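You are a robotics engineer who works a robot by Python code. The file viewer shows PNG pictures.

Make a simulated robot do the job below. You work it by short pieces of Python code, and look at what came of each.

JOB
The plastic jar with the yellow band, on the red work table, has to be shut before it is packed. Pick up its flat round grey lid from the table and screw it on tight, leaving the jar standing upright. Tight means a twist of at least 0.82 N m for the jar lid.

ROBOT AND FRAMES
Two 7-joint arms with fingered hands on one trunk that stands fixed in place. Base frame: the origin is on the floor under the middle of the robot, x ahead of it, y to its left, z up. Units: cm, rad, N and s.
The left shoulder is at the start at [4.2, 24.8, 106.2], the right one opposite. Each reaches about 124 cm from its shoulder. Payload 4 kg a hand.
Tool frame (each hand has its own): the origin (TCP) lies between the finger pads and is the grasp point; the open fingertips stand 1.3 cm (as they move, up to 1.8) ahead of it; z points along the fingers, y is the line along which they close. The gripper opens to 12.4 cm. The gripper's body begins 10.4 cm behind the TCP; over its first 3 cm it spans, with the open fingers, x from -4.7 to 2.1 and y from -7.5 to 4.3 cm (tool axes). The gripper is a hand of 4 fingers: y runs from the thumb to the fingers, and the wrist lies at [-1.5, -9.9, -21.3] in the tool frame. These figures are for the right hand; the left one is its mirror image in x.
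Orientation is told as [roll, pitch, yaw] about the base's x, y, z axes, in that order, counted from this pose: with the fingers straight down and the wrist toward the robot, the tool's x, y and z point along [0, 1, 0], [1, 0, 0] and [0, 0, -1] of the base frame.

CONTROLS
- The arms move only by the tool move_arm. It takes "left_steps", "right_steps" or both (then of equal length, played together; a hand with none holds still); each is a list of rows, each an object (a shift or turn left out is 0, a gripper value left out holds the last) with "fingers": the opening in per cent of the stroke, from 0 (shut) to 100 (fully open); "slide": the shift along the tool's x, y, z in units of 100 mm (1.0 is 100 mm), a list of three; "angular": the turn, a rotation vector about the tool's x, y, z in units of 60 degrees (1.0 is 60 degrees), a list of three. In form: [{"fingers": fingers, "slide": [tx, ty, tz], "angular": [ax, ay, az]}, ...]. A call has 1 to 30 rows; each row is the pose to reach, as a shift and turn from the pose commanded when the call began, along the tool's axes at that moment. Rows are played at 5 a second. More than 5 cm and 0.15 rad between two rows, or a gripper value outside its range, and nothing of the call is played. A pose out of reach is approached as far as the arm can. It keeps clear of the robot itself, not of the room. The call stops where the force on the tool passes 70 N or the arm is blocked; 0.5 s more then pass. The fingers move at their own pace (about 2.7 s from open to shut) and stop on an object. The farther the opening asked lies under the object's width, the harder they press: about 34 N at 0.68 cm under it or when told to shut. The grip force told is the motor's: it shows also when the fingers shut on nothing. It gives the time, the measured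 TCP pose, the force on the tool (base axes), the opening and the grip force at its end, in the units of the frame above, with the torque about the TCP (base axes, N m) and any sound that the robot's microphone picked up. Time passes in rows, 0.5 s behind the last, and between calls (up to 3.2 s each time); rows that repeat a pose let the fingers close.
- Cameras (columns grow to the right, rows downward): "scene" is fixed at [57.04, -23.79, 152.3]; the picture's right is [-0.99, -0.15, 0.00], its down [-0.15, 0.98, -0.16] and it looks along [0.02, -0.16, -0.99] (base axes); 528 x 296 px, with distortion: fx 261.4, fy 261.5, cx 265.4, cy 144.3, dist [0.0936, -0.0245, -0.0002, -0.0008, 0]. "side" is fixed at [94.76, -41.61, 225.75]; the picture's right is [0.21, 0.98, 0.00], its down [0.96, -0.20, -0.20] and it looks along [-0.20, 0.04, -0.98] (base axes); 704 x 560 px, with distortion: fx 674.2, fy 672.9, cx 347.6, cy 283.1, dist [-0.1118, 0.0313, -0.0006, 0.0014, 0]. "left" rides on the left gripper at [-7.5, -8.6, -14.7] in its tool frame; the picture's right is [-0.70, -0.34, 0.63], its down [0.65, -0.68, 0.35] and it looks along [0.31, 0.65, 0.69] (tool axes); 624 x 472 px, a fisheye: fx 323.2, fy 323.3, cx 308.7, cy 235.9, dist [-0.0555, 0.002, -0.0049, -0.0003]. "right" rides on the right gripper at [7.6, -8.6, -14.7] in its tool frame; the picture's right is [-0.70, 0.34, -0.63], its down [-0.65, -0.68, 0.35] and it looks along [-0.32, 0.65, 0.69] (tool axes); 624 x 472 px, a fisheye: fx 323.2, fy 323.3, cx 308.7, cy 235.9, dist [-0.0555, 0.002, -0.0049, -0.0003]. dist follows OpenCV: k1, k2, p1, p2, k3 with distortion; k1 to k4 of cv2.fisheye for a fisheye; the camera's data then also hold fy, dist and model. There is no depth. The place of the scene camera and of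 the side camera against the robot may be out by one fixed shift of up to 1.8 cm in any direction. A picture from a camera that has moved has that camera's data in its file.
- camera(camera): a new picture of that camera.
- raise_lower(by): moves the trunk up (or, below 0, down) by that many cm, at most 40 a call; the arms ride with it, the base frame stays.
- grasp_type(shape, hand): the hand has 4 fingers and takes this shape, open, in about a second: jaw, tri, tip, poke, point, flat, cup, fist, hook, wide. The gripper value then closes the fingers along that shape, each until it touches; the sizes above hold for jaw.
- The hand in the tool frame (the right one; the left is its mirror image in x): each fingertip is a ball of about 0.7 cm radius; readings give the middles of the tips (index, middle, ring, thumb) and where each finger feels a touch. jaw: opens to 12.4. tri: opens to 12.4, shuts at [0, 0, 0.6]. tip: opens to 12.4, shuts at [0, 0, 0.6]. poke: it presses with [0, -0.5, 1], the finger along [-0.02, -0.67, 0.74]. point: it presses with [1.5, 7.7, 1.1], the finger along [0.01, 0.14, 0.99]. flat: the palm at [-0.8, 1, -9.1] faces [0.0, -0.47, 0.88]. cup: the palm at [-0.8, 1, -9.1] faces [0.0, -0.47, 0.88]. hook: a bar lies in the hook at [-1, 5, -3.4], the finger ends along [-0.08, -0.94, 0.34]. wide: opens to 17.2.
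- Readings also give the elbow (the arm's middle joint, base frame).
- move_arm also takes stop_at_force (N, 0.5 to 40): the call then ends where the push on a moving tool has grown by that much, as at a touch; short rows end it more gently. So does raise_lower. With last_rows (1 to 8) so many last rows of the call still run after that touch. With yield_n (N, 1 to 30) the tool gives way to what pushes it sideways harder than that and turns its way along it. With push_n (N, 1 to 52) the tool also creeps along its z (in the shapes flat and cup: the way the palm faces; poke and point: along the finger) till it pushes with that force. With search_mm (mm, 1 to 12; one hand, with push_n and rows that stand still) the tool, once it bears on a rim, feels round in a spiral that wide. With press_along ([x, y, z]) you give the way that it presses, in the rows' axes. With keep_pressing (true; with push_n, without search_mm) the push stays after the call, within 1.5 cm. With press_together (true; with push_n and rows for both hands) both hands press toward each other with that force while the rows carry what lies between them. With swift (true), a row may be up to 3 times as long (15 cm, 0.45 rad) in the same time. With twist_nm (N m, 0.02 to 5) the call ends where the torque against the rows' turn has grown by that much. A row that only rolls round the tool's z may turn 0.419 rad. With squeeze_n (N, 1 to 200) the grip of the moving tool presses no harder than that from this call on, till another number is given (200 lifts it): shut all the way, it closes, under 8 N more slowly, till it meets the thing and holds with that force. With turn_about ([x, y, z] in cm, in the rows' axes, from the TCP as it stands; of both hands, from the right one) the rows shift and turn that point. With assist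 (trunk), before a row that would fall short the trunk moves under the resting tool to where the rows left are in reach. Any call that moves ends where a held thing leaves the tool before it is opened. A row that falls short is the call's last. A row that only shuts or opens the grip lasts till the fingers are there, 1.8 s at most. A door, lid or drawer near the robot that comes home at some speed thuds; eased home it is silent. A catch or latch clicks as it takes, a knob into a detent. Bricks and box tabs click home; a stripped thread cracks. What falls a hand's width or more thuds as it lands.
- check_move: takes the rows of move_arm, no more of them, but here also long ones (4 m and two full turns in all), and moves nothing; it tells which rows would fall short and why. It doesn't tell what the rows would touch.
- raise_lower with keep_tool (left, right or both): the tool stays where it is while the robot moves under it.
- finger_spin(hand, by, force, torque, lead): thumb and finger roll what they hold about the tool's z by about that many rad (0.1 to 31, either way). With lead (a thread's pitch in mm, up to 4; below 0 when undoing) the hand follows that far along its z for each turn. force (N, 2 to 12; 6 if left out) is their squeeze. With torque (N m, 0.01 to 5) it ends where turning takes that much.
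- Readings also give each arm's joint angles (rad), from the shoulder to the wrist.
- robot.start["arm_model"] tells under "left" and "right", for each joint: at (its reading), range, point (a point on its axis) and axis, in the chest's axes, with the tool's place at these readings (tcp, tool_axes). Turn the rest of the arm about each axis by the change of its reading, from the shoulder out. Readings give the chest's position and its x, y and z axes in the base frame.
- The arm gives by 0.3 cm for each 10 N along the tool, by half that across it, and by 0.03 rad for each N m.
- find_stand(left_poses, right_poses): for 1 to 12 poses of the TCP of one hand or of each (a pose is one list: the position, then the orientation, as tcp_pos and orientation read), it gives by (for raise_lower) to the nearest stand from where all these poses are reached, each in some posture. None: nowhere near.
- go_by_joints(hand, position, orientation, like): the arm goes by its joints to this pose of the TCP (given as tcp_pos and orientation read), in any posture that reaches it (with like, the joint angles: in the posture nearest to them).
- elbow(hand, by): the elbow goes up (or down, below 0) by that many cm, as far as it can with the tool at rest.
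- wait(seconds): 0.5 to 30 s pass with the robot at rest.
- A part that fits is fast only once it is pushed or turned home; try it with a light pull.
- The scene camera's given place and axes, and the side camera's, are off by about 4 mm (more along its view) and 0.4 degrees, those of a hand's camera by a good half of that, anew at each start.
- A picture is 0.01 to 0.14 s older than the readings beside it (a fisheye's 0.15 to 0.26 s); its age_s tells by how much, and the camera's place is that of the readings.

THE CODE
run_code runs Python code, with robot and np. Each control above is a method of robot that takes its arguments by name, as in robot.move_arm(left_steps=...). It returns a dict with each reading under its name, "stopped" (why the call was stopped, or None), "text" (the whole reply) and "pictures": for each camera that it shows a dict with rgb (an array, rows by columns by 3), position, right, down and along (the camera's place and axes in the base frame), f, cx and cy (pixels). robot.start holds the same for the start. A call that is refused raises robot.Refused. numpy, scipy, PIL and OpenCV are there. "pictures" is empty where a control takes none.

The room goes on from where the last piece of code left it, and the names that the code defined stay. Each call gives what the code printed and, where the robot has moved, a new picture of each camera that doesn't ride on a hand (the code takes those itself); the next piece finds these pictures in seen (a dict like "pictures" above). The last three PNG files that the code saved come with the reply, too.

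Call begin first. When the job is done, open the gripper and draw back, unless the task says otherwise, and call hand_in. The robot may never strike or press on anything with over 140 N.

Request:
begin()

```text
The code runs in /workdir/runs/start0.
clock: 0.0
left_tcp_pos: [71.03, -2.87, 81.18]
left_orientation: [0.001, 0.002, 0.003]
left_wrist_force: [0.1, 0.4, -0.1]
left_moment: [-0.01, 0.02, 0.01]
left_finger_gap: 12.38
left_gripper_force: 0.0
left_shape: jaw
left_fingertips: [[-0.81, 6.94, 0.51], [0.9, 6.93, 0.43], [2.63, 7.03, 0.06], [-0.02, -6.94, 0.09]]
left_joint angles: [0.834, 0.017, -0.562, 1.95, 0.037, -1.967, 0.578]
left_elbow: [39.22, 23.72, 67.68]
right_tcp_pos: [44.98, -57.48, 76.65]
right_orientation: [0.003, 0.002, -0.001]
right_wrist_force: [0.9, -0.4, 0.2]
right_moment: [-0.03, 0.02, -0.06]
right_finger_gap: 12.35
right_gripper_force: 0.1
right_shape: jaw
right_fingertips: [[0.74, 6.87, 0.49], [-0.96, 6.87, 0.57], [-2.54, 7.04, -0.03], [0.09, -6.94, 0.1]]
right_joint angles: [0.293, 2.164, -0.775, 2.334, 0.641, -0.302, 1.368]
right_elbow: [2.99, -69.2, 132.96]
trunk travel left (down, up): [-22.5, 25.3]
chest position: [0.48, -0.37, 106.58]
chest axes: [[0.9877, 0.0008, -0.1566], [-0.0002, 1.0, 0.004], [0.1566, -0.0039, 0.9877]]
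at 0 s; pictures: scene, side
```

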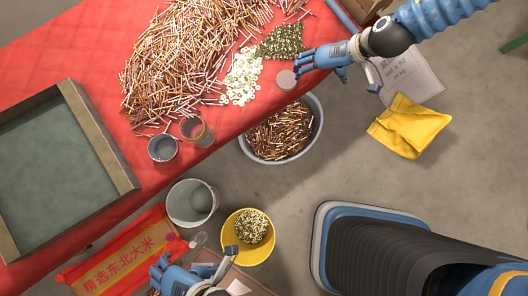

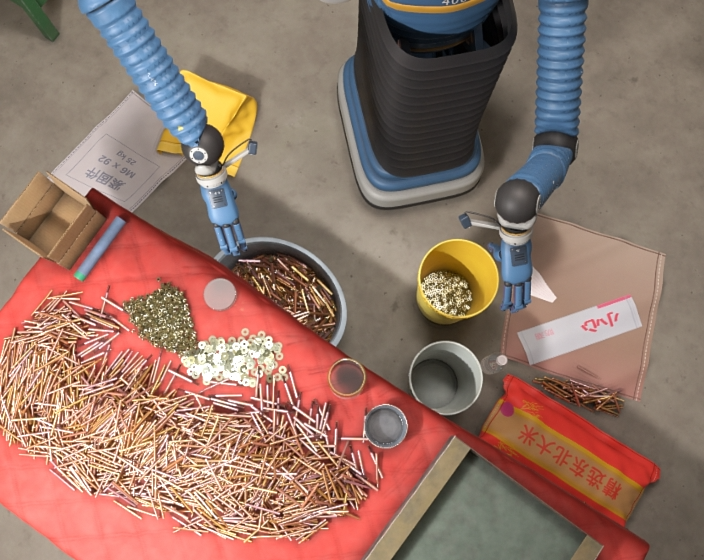

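```python
from PIL import Image
import cv2
print(robot.start.keys())
print(robot.start['arm_model'])
P=robot.start['pictures']
for k,v in P.items():
    print(k,{a:b for a,b in v.items() if a!='rgb'})
def save(img,name,box=None,s=1):
    im=Image.fromarray(img)
    if box: im=im.crop(box)
    if s!=1: im=im.resize((int(im.width*s),int(im.height*s)),Image.LANCZOS)
    im.save(name)
save(P['scene']['rgb'],'a.png',(120,30,360,190),5)
save(P['side']['rgb'],'b.png',(170,230,440,480),4)
L=robot.camera(camera='left');R=robot.camera(camera='right')
print(L.keys())
l=L['pictures']['left'];r=R['pictures']['right']
print({a:b for a,b in l.items() if a!='rgb'})
save(np.hstack([l['rgb'],r['rgb']]),'c.png')
```

```text
dict_keys(['stopped', 'text', 'clock', 'left_tcp_pos', 'left_orientation', 'left_wrist_force', 'left_moment', 'left_finger_gap', 'left_gripper_force', 'left_shape', 'left_fingertips', 'left_joint angles', 'left_elbow', 'right_tcp_pos', 'right_orientation', 'right_wrist_force', 'right_moment', 'right_finger_gap', 'right_gripper_force', 'right_shape', 'right_fingertips', 'right_joint angles', 'right_elbow', 'trunk travel left (down, up)', 'chest position', 'chest axes', 'pictures', 'arm_model'])
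{'left': {'at': [0.83357, 0.01728, -0.562, 1.95006, 0.03578, -1.96681, 0.57753], 'range': [[-1.15192, 2.96706], [-0.40143, 2.56563], [-2.56563, 2.56563], [0.03491, 2.51327], [-2.86234, 2.86234], [-2.00713, 2.00713], [-3.00197, 3.00197]], 'point': [[3.59, 16.7, 0.09], [3.6, 25.23, 0.06], [15.18, 25.45, -10.39], [44.31, 24.02, -32.47], [51.57, 15.7, -21.18], [59.97, -0.56, 5.84], [63.93, -0.58, 2.03]], 'axis': [[-0.0006, -1.0, 0.004], [0.6695, 0.0025, 0.7428], [-0.7427, -0.0141, 0.6694], [-0.3464, -0.8475, -0.4022], [-0.2574, 0.4981, -0.828], [-0.3785, -0.8404, -0.3879], [-0.721, 0.005, 0.6929]], 'slides': [False, False, False, False, False, False, False], 'tcp': [73.13, -2.19, -13.62], 'tool_axes': [[0.0003, 1.0, -0.0068], [0.9873, 0.0008, 0.1588], [0.1588, -0.0068, -0.9873]]}, 'right': {'at': [0.29304, 2.16421, -0.77475, 2.33263, 0.64001, -0.30194, 1.36869], 'range': [[-1.15192, 2.96706], [-0.40143, 2.56563], [-2.56563, 2.56563], [0.03491, 2.51327], [-2.86234, 2.86234], [-2.00713, 2.00713], [-3.00197, 3.00197]], 'point': [[3.57, -15.85, 0.22], [3.57, -24.38, 0.25], [1.01, -37.28, 8.64], [-1.84, -68.81, 26.97], [11.09, -67.59, 17.99], [34.92, -58.24, -2.25], [38.89, -58.28, -6.06]], 'axis': [[-0.0006, -1.0, 0.004], [-0.9563, -0.0006, -0.2924], [-0.164, -0.8268, 0.538], [0.496, 0.4023, 0.7695], [0.7302, 0.2864, -0.6204], [0.6785, -0.1966, 0.7078], [0.7211, -0.0055, -0.6928]], 'slides': [False, False, False, False, False, False, False], 'tcp': [48.09, -56.89, -21.74], 'tool_axes': [[0.001, 1.0, -0.0069], [0.9873, 0.0001, 0.159], [0.159, -0.0069, -0.9873]]}}
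scene {'position': array([ 57.04, -23.79, 152.3 ]), 'right': array([-0.9879, -0.1548,  0.    ]), 'down': array([-0.1528,  0.9755, -0.158 ]), 'along': array([ 0.0245, -0.1561, -0.9874]), 'f': 261.4, 'cx': 265.4, 'cy': 144.3, 'fy': 261.5, 'dist': array([ 0.0936, -0.0245, -0.0002, -0.0008,  0.    ]), 'model': 'radial', 'age_s': 0.051}
right {'position': array([ 36.44, -49.87,  91.39]), 'right': array([ 0.3386, -0.6963,  0.6329]), 'down': array([-0.6819, -0.645 , -0.3448]), 'along': array([ 0.6483, -0.3149, -0.6932]), 'f': 323.2, 'cx': 308.7, 'cy': 235.9, 'fy': 323.3, 'dist': array([-0.0555,  0.002 , -0.0049, -0.0003]), 'model': 'fisheye', 'age_s': 0.198}
left {'position': array([ 62.36, -10.38,  95.69]), 'right': array([-0.3384, -0.6963, -0.6331]), 'down': array([-0.6836,  0.6442, -0.3431]), 'along': array([ 0.6468,  0.3167, -0.6939]), 'f': 323.2, 'cx': 308.7, 'cy': 235.9, 'fy': 323.3, 'dist': array([-0.0555,  0.002 , -0.0049, -0.0003]), 'model': 'fisheye', 'age_s': 0.2}
side {'position': array([ 94.76, -41.61, 225.75]), 'right': array([0.2072, 0.9783, 0.    ]), 'down': array([ 0.9576, -0.2029, -0.2046]), 'along': array([-0.2002,  0.0424, -0.9788]), 'f': 674.2, 'cx': 347.6, 'cy': 283.1, 'fy': 672.9, 'dist': array([-0.1118,  0.0313, -0.0006,  0.0014,  0.    ]), 'model': 'radial', 'age_s': 0.055}
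dict_keys(['stopped', 'text', 'taken', 'pictures'])
{'position': array([ 62.36, -10.38,  95.69]), 'right': array([-0.3384, -0.6963, -0.6331]), 'down': array([-0.6836,  0.6442, -0.3431]), 'along': array([ 0.6468,  0.3167, -0.6939]), 'f': 323.2, 'cx': 308.7, 'cy': 235.9, 'fy': 323.3, 'dist': array([-0.0555,  0.002 , -0.0049, -0.0003]), 'model': 'fisheye', 'age_s': 0.2}
at 0 s; pictures: a.png, b.png, c.png
```

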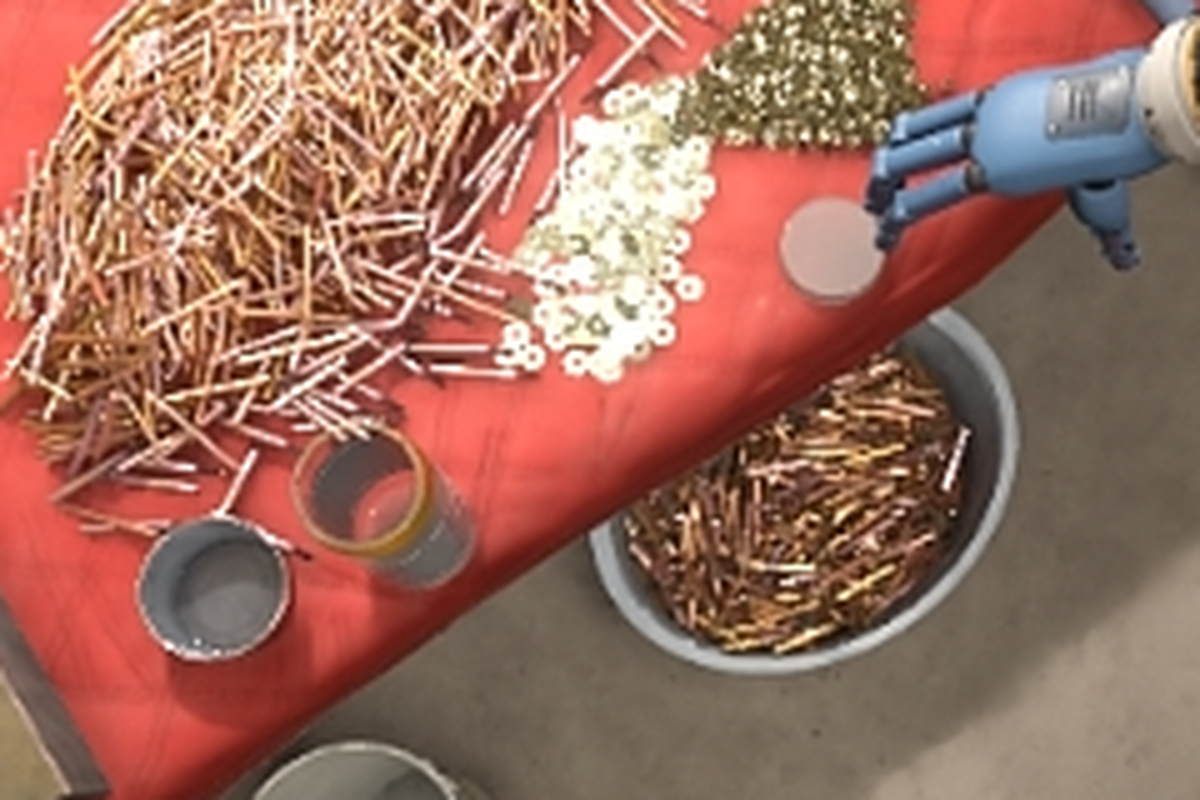

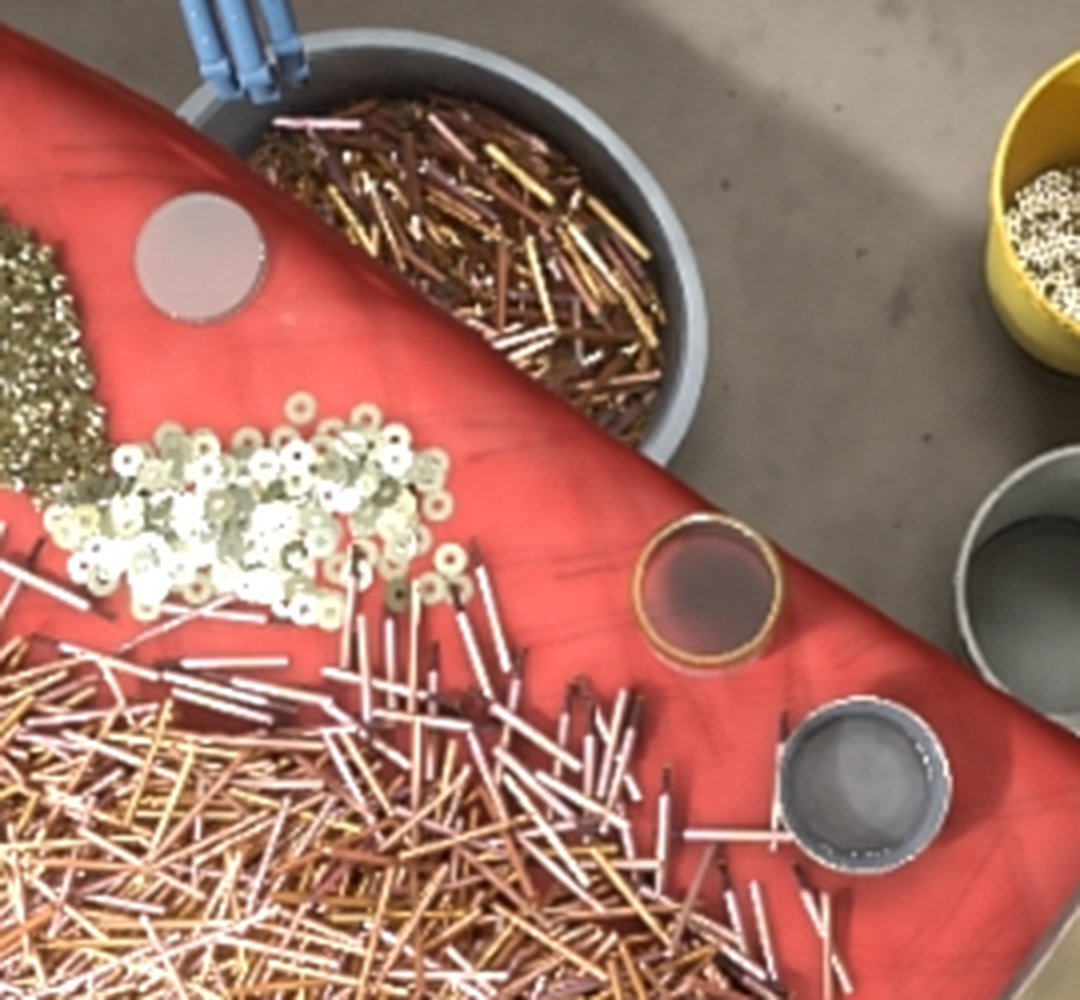

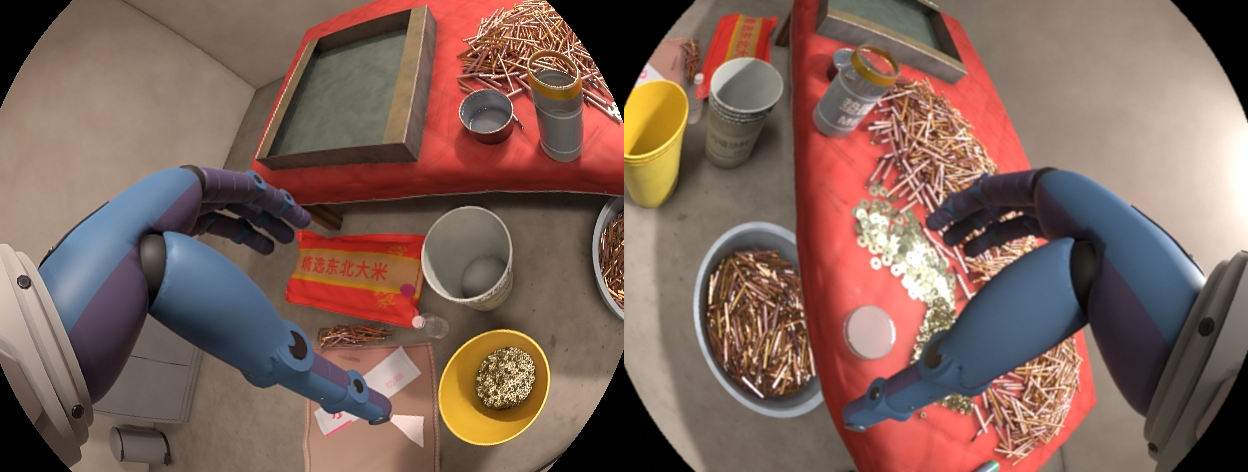

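```python
from scipy.spatial.transform import Rotation as Rot
from scipy.optimize import least_squares
def K(c): return np.array([[c['f'],0,c['cx']],[0,c['fy'],c['cy']],[0,0,1.]])
def Rc(c): return np.array([c['right'],c['down'],c['along']],float)
def proj(c,X):
    X=np.atleast_2d(np.array(X,float)); Y=(X-np.array(c['position']))@Rc(c).T
    d=np.array(c['dist'],float)
    if c['model']=='fisheye':
        r=np.hypot(Y[:,0],Y[:,1]); th=np.arctan2(r,Y[:,2])
        td=th*(1+d[0]*th**2+d[1]*th**4+d[2]*th**6+d[3]*th**8)
        s=td/np.maximum(r,1e-9)
        return np.c_[c['f']*Y[:,0]*s+c['cx'],c['fy']*Y[:,1]*s+c['cy']]
    return cv2.projectPoints(Y,np.zeros(3),np.zeros(3),K(c),d)[0].reshape(-1,2)
def ray(c,uv):
    p=np.array(uv,float).reshape(-1,1,2); d=np.array(c['dist'],float)
    if c['model']=='fisheye':
        x=(p[:,0,0]-c['cx'])/c['f'];y=(p[:,0,1]-c['cy'])/c['fy'];td=np.hypot(x,y);th=td.copy()
        for i in range(30): th=td/(1+d[0]*th**2+d[1]*th**4+d[2]*th**6+d[3]*th**8)
        v=np.c_[x/td*np.sin(th),y/td*np.sin(th),np.cos(th)]
    else:
        q=cv2.undistortPoints(p,K(c),d).reshape(-1,2); v=np.c_[q,np.ones(len(q))]
    v=v@Rc(c); v/=np.linalg.norm(v,axis=1)[:,None]
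    return v if len(v)>1 else v[0]
def tri(obs):
    A=np.zeros((3,3));b=np.zeros(3)
    for c,uv in obs:
        v=ray(c,uv);M=np.eye(3)-np.outer(v,v);A+=M;b+=M@c['position']
    X=np.linalg.solve(A,b)
    return X,[np.round(proj(c,X)[0]-uv,1) for c,uv in obs]
def onz(c,uv,z):
    v=ray(c,uv);p=np.array(c['position'])
    if v.ndim==1: return p+v*(z-p[2])/v[2]
    return p+v*((z-p[2])/v[:,2])[:,None]
sc,sd=P['scene'],P['side']; l0,r0=l,r
print('lid',tri([(sc,(120+833/5-.4,30+248/5-.4)),(sd,(170+201/4-.4,230+257/4-.4)),(r0,(870-624,331))]))
print('jar top',tri([(sc,(120+360/5-.4,30+488/5-.4)),(sd,(170+708/4-.4,230+591/4-.4)),(r0,(876-624,62)),(l0,(553,68))]))
save(l0['rgb'],'a.png',(440,20,624,200),5)
save(r0['rgb'],'b.png',(160,20,320,160),6)
save(r0['rgb'],'c.png',(190,280,310,380),8)
```

```text
lid (array([ 54.47380925, -68.40964975,  47.12634421]), [array([1.6, 2.1]), array([0.2, 1.8]), array([5.2, 0.3])])
jar top (array([ 84.60560607, -39.5755918 ,  62.91985964]), [array([2.4, 1.3]), array([0.5, 2.1]), array([ 4.3, -1.1]), array([0.5, 1.7])])
at 0 s; pictures: a.png, b.png, c.png
```

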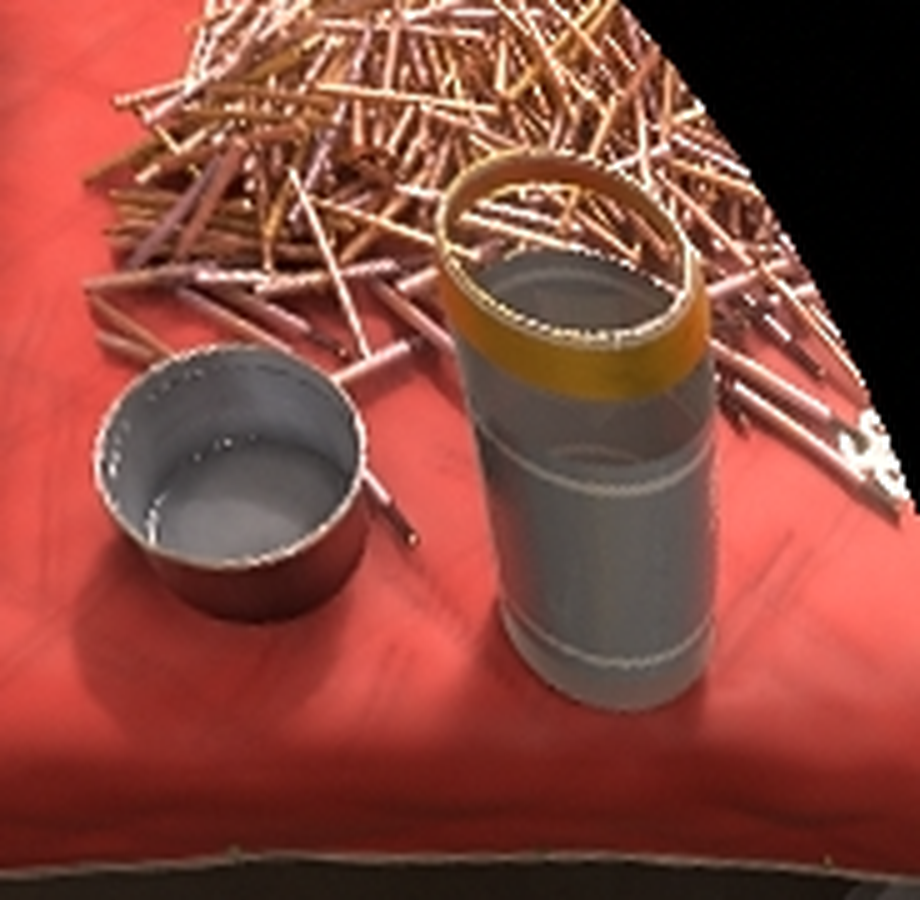

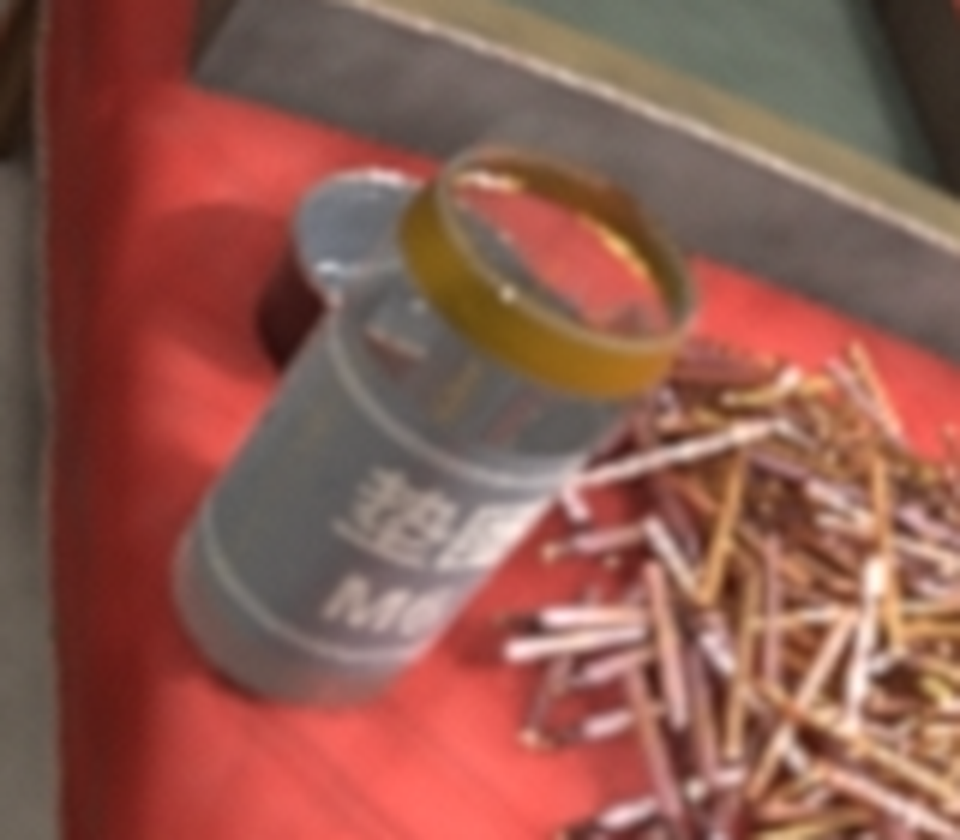

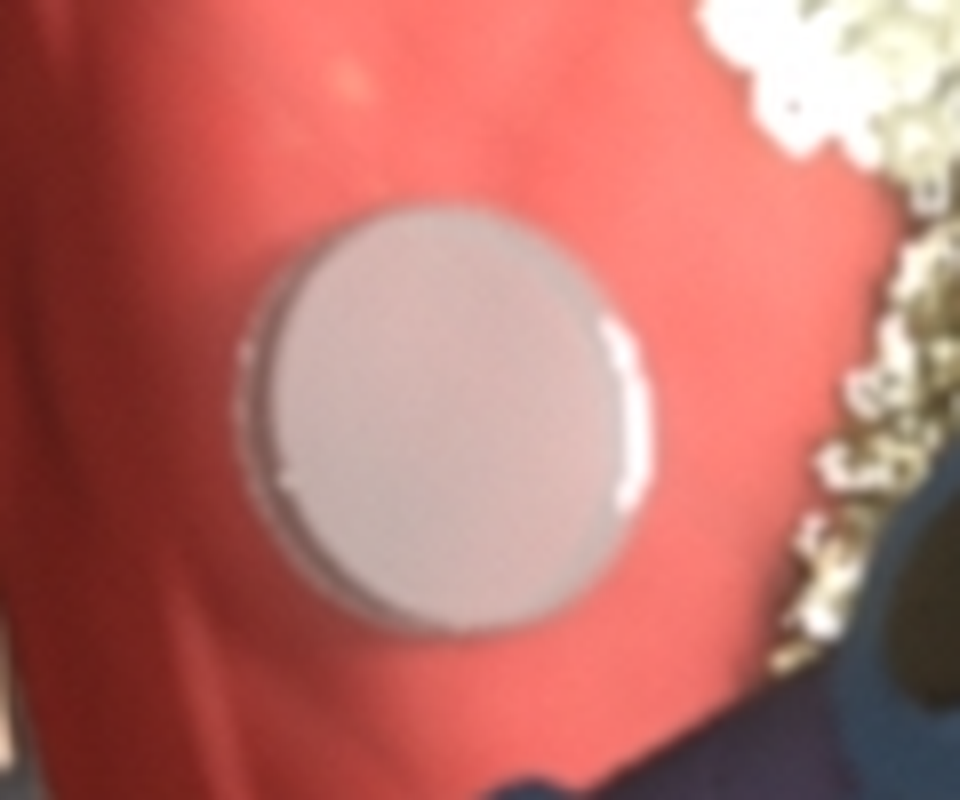

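```python
from PIL import ImageDraw
def circ(c,r,n=90,nrm=(0,0,1)):
    nrm=np.array(nrm,float);nrm/=np.linalg.norm(nrm)
    a=np.cross(nrm,[0.3,1,0.01]);a/=np.linalg.norm(a);b=np.cross(nrm,a)
    t=np.linspace(0,2*np.pi,n);return np.array(c)+r*(np.outer(np.cos(t),a)+np.outer(np.sin(t),b))
def crop_pts(pts,box,s): return (np.array(pts,float)+0.5)/s-0.5+np.array(box[:2])
def fitcirc(obs,x0,fixz=None):
    def f(x):
        res=[]
        z=x[2] if fixz is None else fixz
        for c,pts in obs:
            C=proj(c,circ([x[0],x[1],z],x[3],720))
            for p in pts:
                d=np.linalg.norm(C-p,axis=1);i=d.argmin();t=C[(i+1)%719]-C[(i-1)%719];t/=np.linalg.norm(t)
                res.append(t[0]*(p-C[i])[1]-t[1]*(p-C[i])[0])
        return np.array(res)
    s=least_squares(f,x0,diff_step=1e-4);return np.round(s.x,2),np.round(np.std(s.fun),2)
def overlay(c,circles,box,s,name=None,pts=[]):
    im=Image.fromarray(c['rgb']).crop(box);im=im.resize((int(im.width*s),int(im.height*s)),Image.BICUBIC);d=ImageDraw.Draw(im)
    cols=['lime','cyan','blue','magenta','white','yellow']
    for i,C in enumerate(circles):
        q=(proj(c,C)-np.array(box[:2])+0.5)*s-0.5
        for p in q: d.ellipse([p[0]-1,p[1]-1,p[0]+1,p[1]+1],fill=cols[i%6])
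    for X in pts:
        p=(proj(c,X)[0]-np.array(box[:2])+0.5)*s-0.5;d.ellipse([p[0]-3,p[1]-3,p[0]+3,p[1]+3],outline='lime')
    if name: im.save(name)
    return im
def side_by(ims,name):
    W=sum(i.width for i in ims);H=max(i.height for i in ims);o=Image.new('RGB',(W,H));x=0
    for i in ims:o.paste(i,(x,0));x+=i.width
    o.save(name)
bl=(440,20,624,200);br=(160,20,320,160)
jl=crop_pts([(438,230),(470,170),(540,148),(620,170),(680,230),(695,285),(670,325),(610,345),(530,330),(465,285)],bl,5)
jr=crop_pts([(437,190),(460,155),(500,145),(580,172),(660,235),(693,300),(670,340),(620,348),(540,322),(465,255)],br,6)
print('jar rim',fitcirc([(l0,jl),(r0,jr)],[84.6,-39.6,63,4.3]))
js=crop_pts([(632,590),(708,512),(786,590),(708,670),(655,535),(762,645)],(170,230),4)
print('jar rim +side',fitcirc([(l0,jl),(r0,jr),(sd,js)],[84.6,-39.6,63,4.3]))
cl=crop_pts([(96,465),(130,385),(235,345),(330,380),(365,460),(330,530),(240,567),(140,540)],bl,5)
cs=crop_pts([(778,785),(864,697),(951,785),(864,872)],(170,230),4)
cr=crop_pts([(295,225),(320,185),(375,170),(315,280)],br,6)
print('can rim',fitcirc([(l0,cl),(sd,cs),(r0,cr)],[96,-32,54,5]))
lr=crop_pts([(272,400),(320,260),(440,203),(570,262),(652,430),(600,570),(470,630),(330,555)],(190,280),8)
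ls=crop_pts([(135,257),(201,192),(267,257),(201,322)],(170,230),4)
lsc=crop_pts([(781,248),(833,197),(833,300),(795,283)],(120,30),5)
print('lid',fitcirc([(r0,lr),(sd,ls)],[54,-68,47,4.3]),fitcirc([(r0,lr),(sd,ls),(sc,lsc)],[54,-68,47,4.3]))
for c in (sc,sd,l0,r0): pass
print('jar bottom near', onz(l0,crop_pts([(625,710)],bl,5)[0],46))
```

```text
jar rim (array([ 84.51, -39.5 ,  63.12,   4.3 ]), np.float64(1.37))
jar rim +side (array([ 84.35, -39.51,  63.23,   4.36]), np.float64(1.48))
can rim (array([ 97.64, -32.22,  50.44,   5.52]), np.float64(0.71))
lid (array([ 54.12, -68.06,  47.02,   4.3 ]), np.float64(0.82)) (array([ 54.24, -68.21,  46.82,   4.35]), np.float64(1.42))
jar bottom near [ 81.25328933 -36.18979861  46.        ]
at 0 s; pictures: none, as the robot has not moved
```

```python
R0=np.array([[0,1,0],[1,0,0],[0,0,-1.]]).T
def o2R(o): return Rot.from_euler('xyz',o).as_matrix()@R0
def R2o(R): return Rot.from_matrix(R@R0.T).as_euler('xyz')
def Rdown(yaw): return o2R([0,0,np.radians(yaw)])
def Rside(yaw,tilt=0):
    y=np.radians(yaw);t=np.radians(tilt)
    z=np.array([np.cos(y)*np.cos(t),np.sin(y)*np.cos(t),-np.sin(t)]);yy=np.array([-np.sin(y),np.cos(y),0]);x=np.cross(yy,z)
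    return np.c_[x,yy,z]
S=dict(robot.start)
def upd(r):
    for k,v in r.items():
        if k not in('pictures',): S[k]=v
    return r
def pose(h): return np.array(S[h+'_tcp_pos'],float),o2R(S[h+'_orientation'])
def pl(p,R): return [float(a) for a in p]+[float(a) for a in R2o(R)]
for e in [(95,190),(215,262),(330,340),(440,415)]: print(onz(sd,e,44))
J=np.array([84.5,-39.5,63.2]);LID=np.array([54.2,-68.2,47.0])
for yaw in (-30,-45,-60,-75):
  for tilt in (0,15,30):
    try:
        r=robot.find_stand(left_poses=[pl([84.5,-39.5,55],Rside(yaw,tilt))],right_poses=[pl(J,Rdown(a)) for a in (-40,0,40)]+[pl(LID,Rdown(0))])
        print(yaw,tilt,r['text'])
    except robot.Refused as e: print(yaw,tilt,'ref',e)
```

```text
[ 15.50568198 -99.52661508  44.        ]
[ 44.04585423 -68.64421491  44.        ]
[ 72.0342783 -41.6742701  44.       ]
[ 97.84024327 -17.14120035  44.        ]
-30 0 by: None
-30 15 by: None
-30 30 by: -20.0
-45 0 by: None
-45 15 by: None
-45 30 by: None
-60 0 by: -20.0
-60 15 by: None
-60 30 by: -20.0
-75 0 by: -10.0
-75 15 by: None
-75 30 by: -20.0
at 0 s; pictures: scene, side
```

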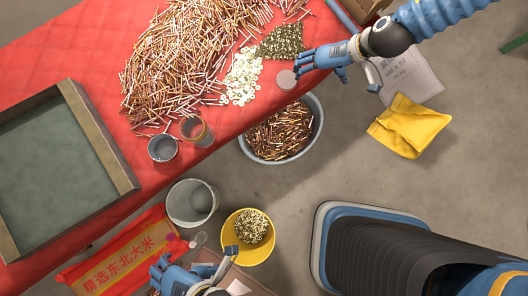

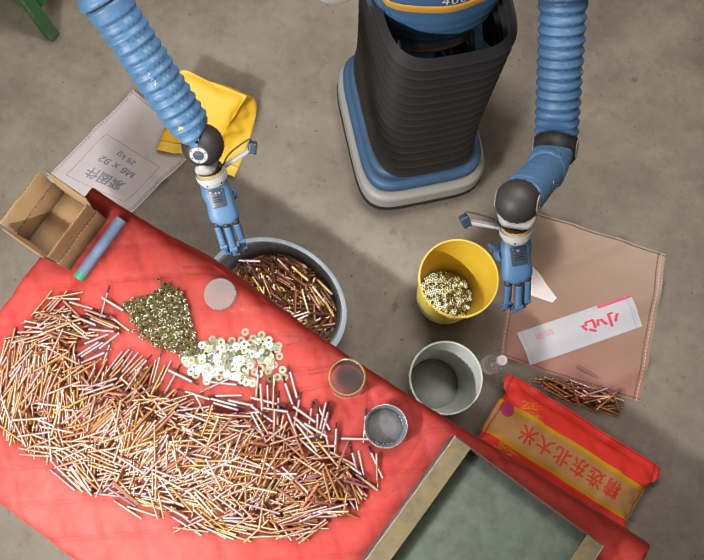

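```python
r=upd(robot.raise_lower(by=-20,keep_tool='both'));print(r['text'])
AM=robot.start['arm_model']
def fk(h,q,pts=False):
    m=AM[h];R=np.eye(3);t=np.zeros(3);PP=[]
    for i in range(7):
        p=np.array(m['point'][i]);a=np.array(m['axis'][i]);a=a/np.linalg.norm(a)
        PP.append(R@p+t)
        Ri=Rot.from_rotvec(a*(q[i]-m['at'][i])).as_matrix()
        t=R@(p-Ri@p)+t;R=R@Ri
    C=np.array(S['chest axes']).T;c=np.array(S['chest position'])
    X=C@(R@np.array(m['tcp'])+t)+c;Rt=C@R@np.array(m['tool_axes']).T
    if pts: return X,Rt,np.array([C@p+c for p in PP])
    return X,Rt
for h in('left','right'):
    X,Rt=fk(h,S[h+'_joint angles']);print(X,R2o(Rt))
```

```text
clock: 3.8
left_tcp_pos: [71.06, -2.92, 81.18]
left_orientation: [0.001, 0.002, 0.001]
left_wrist_force: [0.7, -0.8, 0.4]
left_moment: [0.01, 0.03, 0.0]
left_finger_gap: 12.38
left_gripper_force: 0.2
left_shape: jaw
left_fingertips: [[-0.81, 6.94, 0.51], [0.9, 6.93, 0.43], [2.63, 7.03, 0.06], [-0.02, -6.94, 0.09]]
left_joint angles: [1.403, 0.291, -0.881, 2.002, 0.599, -2.021, 1.075]
left_elbow: [53.51, 36.96, 74.86]
right_tcp_pos: [44.91, -57.48, 76.76]
right_orientation: [0.003, 0.002, -0.001]
right_wrist_force: [0.1, -0.1, 0.1]
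right_moment: [0.03, 0.02, -0.01]
right_finger_gap: 12.35
right_gripper_force: 0.1
right_shape: jaw
right_fingertips: [[0.74, 6.87, 0.49], [-0.96, 6.87, 0.57], [-2.54, 7.04, -0.03], [0.09, -6.94, 0.1]]
right_joint angles: [0.438, 2.512, -0.782, 2.382, 0.792, -0.038, 1.389]
right_elbow: [3.55, -57.59, 135.33]
right hand out of reach, approached as far as the arm can: row 1
trunk travel left (down, up): [-12.6, 35.2]
chest position: [3.57, -0.22, 95.98]
chest axes: [[0.9559, 0.0008, -0.2936], [0.0, 1.0, 0.0027], [0.2936, -0.0026, 0.9559]]
[70.71793475 -2.42802028 81.70531396] [-0.00257282 -0.00126193  0.00044183]
[ 44.71073874 -57.18417612  77.44052589] [-0.00398762 -0.00185778 -0.00011811]
at 4 s; pictures: scene, side
```

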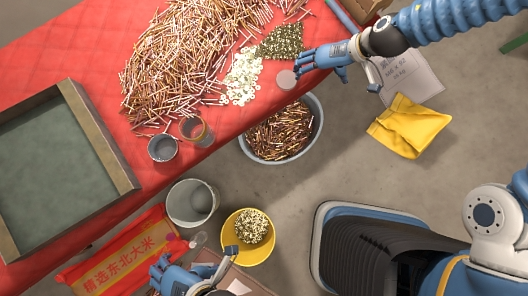

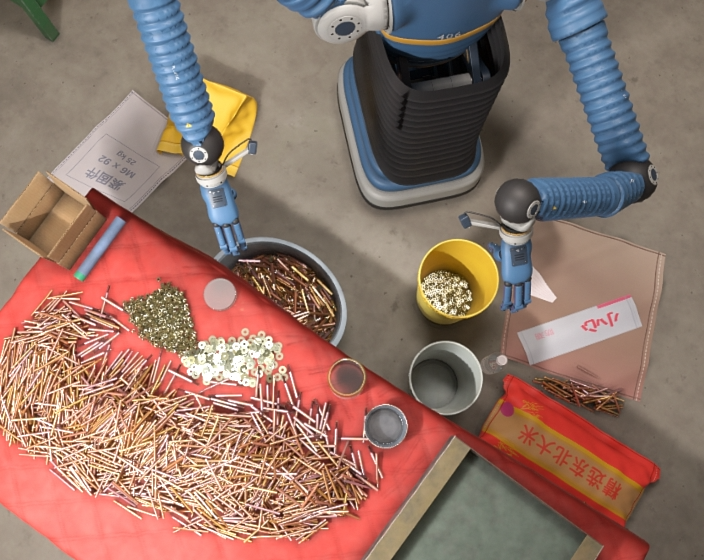

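```python
r=upd(robot.raise_lower(by=-10));print(r['text'])
def ik(h,X,Rt,q0,w=0.02):
    rg=np.array(AM[h]['range']);q0=np.clip(np.array(q0,float),rg[:,0]+.02,rg[:,1]-.02)
    def f(q):
        x,R=fk(h,q);return np.r_[(x-X),30*Rot.from_matrix(R@Rt.T).as_rotvec(),w*(q-q0)]
    s=least_squares(f,q0,bounds=(rg[:,0]+.01,rg[:,1]-.01),max_nfev=60)
    q=s.x;return q,np.linalg.norm(s.fun[:6]),np.min(np.minimum(q-rg[:,0],rg[:,1]-q))
np.set_printoptions(precision=2,suppress=True,linewidth=160)
for yaw in (-30,-45,-60,-75):
  for tilt in (0,15,30):
    q,e,m=ik('left',np.array([84.5,-39.5,55]),Rside(yaw,tilt),S['left_joint angles'])
    print(yaw,tilt,q,round(e,2),round(m,2),fk('left',q,True)[2][[3,5]].round(0).tolist())
for yaw in (-90,-60,-30,0,30,60,90,120):
    q,e,m=ik('right',J,Rdown(yaw),S['right_joint angles'])
    print(yaw,q,round(e,2),round(m,2),fk('right',q,True)[2][[3,5]].round(0).tolist())
```

```text
clock: 5.6
left_tcp_pos: [70.92, -2.75, 71.52]
left_orientation: [0.002, -0.003, 0.0]
left_wrist_force: [0.0, 0.4, -0.1]
left_moment: [-0.03, -0.03, -0.02]
left_finger_gap: 12.38
left_gripper_force: 0.1
left_shape: jaw
left_fingertips: [[-0.81, 6.94, 0.51], [0.9, 6.93, 0.43], [2.63, 7.03, 0.06], [-0.02, -6.94, 0.09]]
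left_joint angles: [1.712, 0.349, -0.977, 2.068, 0.749, -2.023, 1.227]
left_elbow: [57.92, 39.78, 68.09]
right_tcp_pos: [44.78, -57.56, 63.52]
right_orientation: [-0.001, 0.068, 0.002]
right_wrist_force: [-0.7, 0.3, -0.8]
right_moment: [-0.03, -0.03, 0.02]
right_finger_gap: 12.35
right_gripper_force: 0.0
right_shape: jaw
right_fingertips: [[0.74, 6.87, 0.49], [-0.96, 6.87, 0.57], [-2.54, 7.04, -0.03], [0.09, -6.94, 0.1]]
right_joint angles: [0.59, 2.569, -0.829, 2.41, 0.86, 0.01, 1.311]
right_elbow: [8.13, -55.22, 125.21]
trunk travel left (down, up): [-2.6, 45.2]
chest position: [6.99, -0.07, 84.51]
chest axes: [[0.8846, 0.0009, -0.4664], [0.0002, 1.0, 0.0022], [0.4664, -0.002, 0.8846]]
-30 0 [ 1.15 -0.31 -1.1   1.23 -1.04 -1.31  2.91] 0.0 0.09 [[42.0, 6.0, 46.0], [61.0, -37.0, 53.0]]
-30 15 [ 1.24 -0.31 -1.13  1.29 -0.74 -1.46  2.67] 0.0 0.1 [[45.0, 6.0, 49.0], [61.0, -38.0, 59.0]]
-30 30 [ 1.4  -0.29 -1.21  1.28 -0.38 -1.64  2.56] 0.0 0.11 [[50.0, 7.0, 55.0], [63.0, -38.0, 64.0]]
-45 0 [ 1.03 -0.27 -0.95  1.36 -1.02 -0.94  2.75] 0.0 0.13 [[38.0, 8.0, 42.0], [62.0, -31.0, 53.0]]
-45 15 [ 1.22 -0.2  -1.11  1.41 -0.61 -1.22  2.55] 0.0 0.2 [[45.0, 12.0, 47.0], [63.0, -32.0, 59.0]]
-45 30 [ 1.36 -0.2  -1.16  1.4  -0.32 -1.42  2.38] 0.0 0.2 [[50.0, 11.0, 52.0], [64.0, -33.0, 64.0]]
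-60 0 [ 1.03 -0.2  -0.9   1.42 -0.79 -0.66  2.58] 0.0 0.2 [[38.0, 12.0, 41.0], [65.0, -26.0, 53.0]]
-60 15 [ 1.21 -0.13 -1.05  1.47 -0.42 -0.95  2.37] 0.0 0.28 [[46.0, 15.0, 46.0], [65.0, -26.0, 59.0]]
-60 30 [ 1.35 -0.12 -1.12  1.46 -0.16 -1.18  2.2 ] 0.0 0.28 [[50.0, 16.0, 51.0], [66.0, -28.0, 64.0]]
-75 0 [ 0.98 -0.22 -0.72  1.41 -0.19 -0.38  1.92] 0.0 0.18 [[37.0, 11.0, 40.0], [69.0, -21.0, 54.0]]
-75 15 [ 1.12 -0.15 -0.86  1.46 -0.09 -0.69  1.89] 0.0 0.26 [[43.0, 15.0, 43.0], [70.0, -22.0, 59.0]]
-75 30 [ 1.31 -0.09 -1.02  1.47  0.05 -0.96  1.89] 0.0 0.31 [[49.0, 17.0, 49.0], [70.0, -24.0, 64.0]]
-90 [-0.42  2.56  0.57  1.66  1.64 -1.45  2.37] 0.0 0.01 [[47.0, -51.0, 108.0], [83.0, -30.0, 85.0]]
-60 [-0.31  2.56  0.43  1.79  1.46 -1.11  2.05] 0.0 0.01 [[44.0, -52.0, 112.0], [78.0, -32.0, 85.0]]
-30 [-0.28  2.43  0.43  1.85  1.28 -0.86  1.67] 0.0 0.14 [[40.0, -57.0, 110.0], [75.0, -36.0, 85.0]]
0 [-0.19  2.48  0.24  1.84  1.44 -0.39  1.12] 0.0 0.08 [[39.0, -56.0, 113.0], [75.0, -41.0, 85.0]]
30 [-0.26  2.32  0.38  1.75  2.19 -0.39 -0.15] 0.0 0.24 [[37.0, -61.0, 108.0], [77.0, -46.0, 85.0]]
60 [-0.25  2.55  0.13  1.61  0.2   0.64  1.59] 0.0 0.01 [[42.0, -53.0, 113.0], [81.0, -49.0, 85.0]]
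90 [-0.36  2.53  0.25  1.45  0.04  1.02  1.3 ] 0.0 0.04 [[45.0, -54.0, 109.0], [86.0, -49.0, 85.0]]
120 [-0.48  2.52  0.42  1.31 -0.19  1.36  1.03] 0.0 0.05 [[48.0, -53.0, 105.0], [91.0, -47.0, 85.0]]
at 6 s; pictures: scene, side
```

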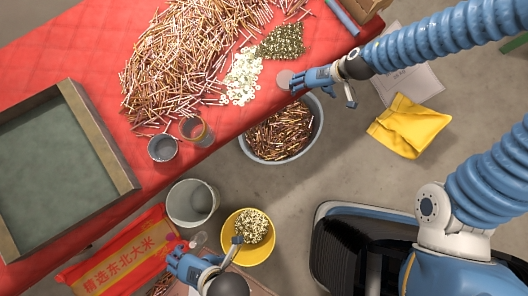

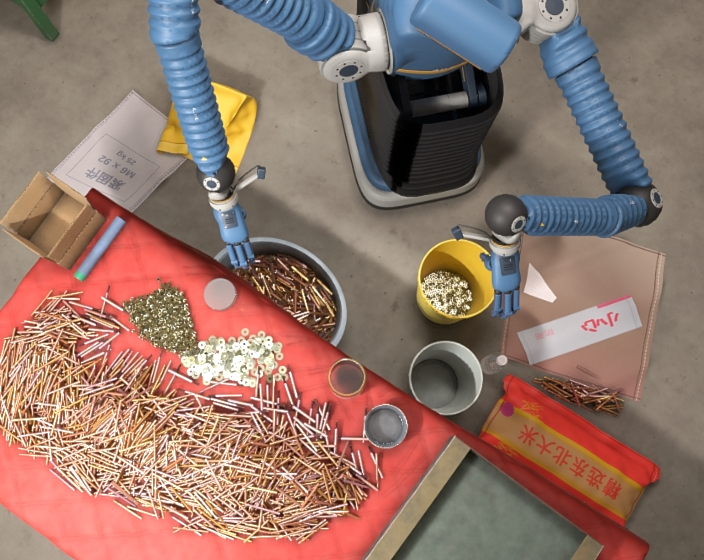

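```python
def topview(c,z,x0,x1,y0,y1,s=16):
    xs=np.arange(x1,x0,-1/s);ys=np.arange(y1,y0,-1/s)
    X,Y=np.meshgrid(xs,ys,indexing='ij');Q=proj(c,np.c_[X.ravel(),Y.ravel(),np.full(X.size,z)]).reshape(*X.shape,2).astype(np.float32)
    im=Image.fromarray(cv2.remap(c['rgb'],Q[...,0],Q[...,1],cv2.INTER_CUBIC));d=ImageDraw.Draw(im)
    for x in range(int(np.ceil(x0/5))*5,int(x1)+1,5): d.line([0,(x1-x)*s,12,(x1-x)*s],fill='lime');d.text((14,(x1-x)*s-5),str(x),fill='lime')
    for y in range(int(np.ceil(y0/5))*5,int(y1)+1,5): d.line([(y1-y)*s,0,(y1-y)*s,12],fill='lime');d.text(((y1-y)*s-8,14),str(y),fill='lime')
    return im
topview(sd,45.7,38,108,-88,-18,14).save('a.png')
def brief(r,h):
    print(h,'t',r['clock'],'pos',r[h+'_tcp_pos'],'ori',r[h+'_orientation'],'F',r[h+'_wrist_force'],'M',r[h+'_moment'],'gap',r[h+'_finger_gap'],'grip',r[h+'_gripper_force'],'q',r[h+'_joint angles'],'elb',r[h+'_elbow'],'STOP',r['stopped'])
    std=('clock','left_','right_','trunk','chest','at ')
    for ln in r['text'].split('\n'):
        if not ln.startswith(std) or 'touch' in ln: print('   >',ln)
r=upd(robot.elbow(hand='right',by=-20));brief(r,'right')
```

```text
right t 6.0 pos [44.91, -57.47, 63.5] ori [-0.002, 0.073, 0.002] F [0.1, 0.1, -0.2] M [0.0, 0.03, 0.02] gap 12.35 grip 0.0 q [0.588, 2.571, -0.827, 2.409, 0.86, 0.012, 1.312] elb [8.36, -55.4, 125.14] STOP None
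   > right hand out of reach, approached as far as the arm can: row 1
at 6 s; pictures: scene, side, a.png
```

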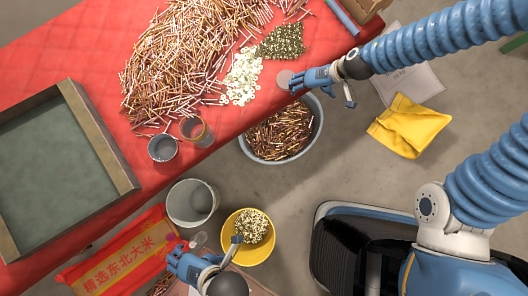

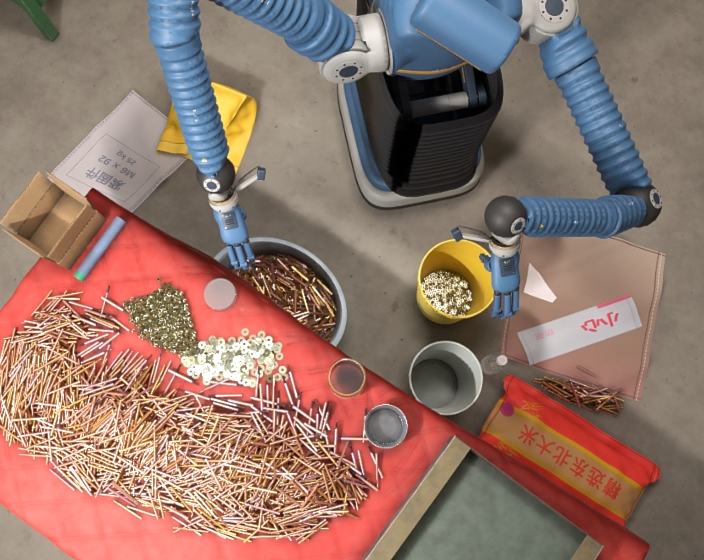

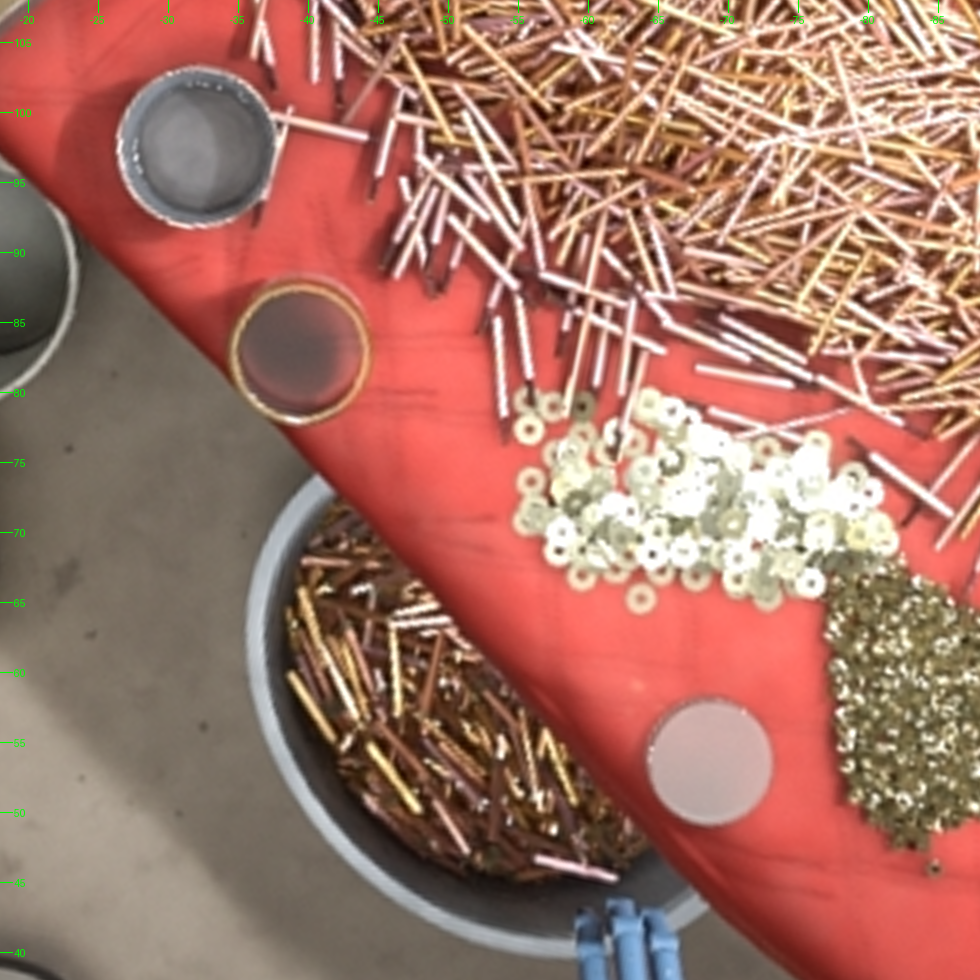

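```python
def fam(h,X,Rt,seeds):
    out=[]
    for s in seeds:
        q,e,m=ik(h,np.array(X,float),Rt,s,w=0.05)
        if e<0.05: print('  ',q,round(m,2),fk(h,q,True)[2][3].round(0))
seeds=[[0.5,a,-0.8,2.0,0.8,-0.8,1.3] for a in (2.2,1.8,1.4,1.0,0.5)]
for X,yaw in (([54.2,-68.2,47],20),([54.2,-68.2,65],20),(J,60),(J,30),(J,0),(J,-30),(J,-60)):
    print(X,yaw);fam('right',X,Rdown(yaw),seeds)
```

```text
[54.2, -68.2, 47] 20
   [ 0.31  2.12 -0.73  1.97  0.53  0.2   1.16] 0.44 [ 17. -70. 107.]
   [ 1.21  1.86 -1.23  1.97  1.9  -0.42 -0.44] 0.54 [  4. -75.  92.]
   [ 1.22  1.86 -1.24  1.97  1.89 -0.43 -0.44] 0.54 [  4. -75.  92.]
   [ 1.23  1.86 -1.25  1.97  1.89 -0.43 -0.44] 0.54 [  4. -75.  92.]
   [ 0.06  0.88  0.7   1.97  1.29 -1.33 -0.41] 0.54 [  0. -66.  53.]
[54.2, -68.2, 65] 20
   [ 0.42  2.46 -0.78  2.01  0.51  0.44  1.38] 0.1 [ 16. -59. 122.]
   [ 1.37  1.97 -1.04  2.01  1.98 -0.75 -0.38] 0.5 [ -2. -74.  95.]
   [ 1.42  1.96 -1.07  2.01  1.96 -0.77 -0.37] 0.5 [ -2. -74.  95.]
   [ 1.44  1.96 -1.08  2.01  1.95 -0.78 -0.36] 0.5 [ -2. -74.  94.]
   [ 0.35  0.95  0.79  2.01  1.36 -1.7  -0.28] 0.3 [  9. -68.  55.]
[ 84.5 -39.5  63.2] 60
   [-0.54  2.15  0.82  1.61  2.34 -0.79 -0.84] 0.42 [ 38. -67.  97.]
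   [ 1.45  0.93 -0.64  1.61  1.56 -1.43 -0.55] 0.58 [ 39. -65.  67.]
   [ 1.42  0.91 -0.6   1.61  1.54 -1.46 -0.55] 0.55 [ 39. -64.  66.]
   [ 1.39  0.88 -0.54  1.61  1.51 -1.49 -0.56] 0.51 [ 40. -63.  64.]
   [ 1.36  0.84 -0.47  1.61  1.46 -1.54 -0.56] 0.46 [ 40. -62.  63.]
[ 84.5 -39.5  63.2] 30
   [ 1.49  1.03 -0.78  1.76  1.3  -1.26  0.05] 0.75 [ 36. -68.  70.]
   [ 1.47  1.01 -0.74  1.76  1.29 -1.28  0.05] 0.73 [ 37. -67.  69.]
   [ 1.44  1.   -0.69  1.76  1.27 -1.3   0.04] 0.7 [ 37. -67.  68.]
   [ 1.4   0.97 -0.64  1.76  1.25 -1.33  0.03] 0.68 [ 37. -66.  67.]
   [ 1.36  0.94 -0.56  1.76  1.22 -1.38  0.01] 0.63 [ 37. -65.  65.]
[ 84.5 -39.5  63.2] 0
   [-0.17  2.53  0.19  1.85  1.45 -0.34  1.15] 0.04 [ 39. -54. 115.]
   [ 1.5   1.01 -0.81  1.85  0.96 -1.39  0.66] 0.61 [ 37. -67.  69.]
   [ 1.44  0.98 -0.72  1.85  0.93 -1.43  0.63] 0.58 [ 37. -66.  68.]
   [ 1.41  0.96 -0.67  1.85  0.92 -1.46  0.61] 0.55 [ 38. -66.  66.]
   [ 1.37  0.93 -0.6   1.85  0.89 -1.49  0.58] 0.51 [ 38. -65.  64.]
[ 84.5 -39.5  63.2] -30
   [-0.21  2.55  0.29  1.86  1.33 -0.73  1.72] 0.02 [ 41. -53. 114.]
   [ 1.53  0.94 -0.85  1.86  0.73 -1.69  1.14] 0.31 [ 40. -65.  69.]
   [ 1.41  0.86 -0.66  1.86  0.63 -1.77  1.05] 0.24 [ 41. -62.  64.]
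   [ 1.47  0.9  -0.75  1.86  0.68 -1.73  1.1 ] 0.28 [ 40. -64.  66.]
   [ 1.42  0.87 -0.67  1.86  0.64 -1.76  1.06] 0.24 [ 41. -63.  64.]
[ 84.5 -39.5  63.2] -60
   [-0.3   2.56  0.43  1.79  1.46 -1.12  2.06] 0.01 [ 44. -52. 112.]
   [ 1.63  0.87 -0.96  1.79  0.67 -2.    1.59] 0.01 [ 44. -62.  70.]
   [ 1.63  0.87 -0.96  1.79  0.67 -2.    1.59] 0.01 [ 44. -62.  70.]
   [ 1.63  0.87 -0.96  1.79  0.67 -2.    1.59] 0.01 [ 44. -62.  70.]
   [ 1.63  0.87 -0.96  1.79  0.67 -2.    1.59] 0.01 [ 44. -62.  70.]
at 6 s; pictures: none, as the robot has not moved
```

```python
X=np.array([54.2,-68.2,66]);Rt=Rdown(20)
q1,e,m=ik('right',X,Rt,[1.37,1.97,-1.04,2.01,1.98,-0.75,-0.38])
q0=np.array(S['right_joint angles'])
for t in np.linspace(0,1,6):
    x,Rr,PP=fk('right',q0+(q1-q0)*t,True);print(x,R2o(Rr),PP[3])
r=upd(robot.go_by_joints(hand='right',position=X.tolist(),orientation=R2o(Rt).tolist(),like=q1.tolist()));brief(r,'right')
def cam(n): return robot.camera(camera=n)['pictures'][n]
r=upd(robot.grasp_type(shape='tri',hand='right'));brief(r,'right');print(r['right_fingertips'])
r1=cam('right');save(r1['rgb'],'a.png',None,2)
```

```text
[ 44.79 -57.01  64.24] [-0.01  0.07  0.  ] [  8.57 -54.82 125.33]
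[ 47.47 -63.6   65.73] [-0.11 -0.03 -0.04] [  2.88 -59.71 120.66]
[ 48.73 -68.39  66.12] [-0.16 -0.04 -0.06] [ -1.19 -64.09 114.83]
[ 49.78 -70.72  65.67] [-0.15 -0.01 -0.01] [ -3.4  -67.89 108.34]
[ 51.5  -70.52  65.29] [-0.08  0.02  0.12] [ -3.65 -71.05 101.75]
[ 54.2 -68.2  66. ] [-0.   -0.    0.35] [ -2.   -73.54  95.58]
right t 10.0 pos [54.05, -68.2, 66.05] ori [0.0, -0.003, 0.346] F [-0.2, -0.2, 0.3] M [0.01, 0.01, 0.05] gap 12.35 grip 0.3 q [1.36, 1.991, -1.004, 2.025, 1.993, -0.761, -0.365] elb [-2.51, -73.14, 96.08] STOP None
right t 10.9 pos [54.1, -68.17, 66.02] ori [0.0, -0.001, 0.345] F [0.0, -0.3, 0.1] M [0.0, -0.01, -0.01] gap 12.38 grip 0.0 q [1.36, 1.99, -1.002, 2.025, 1.991, -0.761, -0.363] elb [-2.81, -73.4, 96.03] STOP None
[[0.88, 6.92, 0.5], [-0.96, 6.87, 0.57], [-2.51, -1.0, -6.32], [0.09, -6.94, 0.1]]
at 11 s; pictures: scene, side, a.png
```

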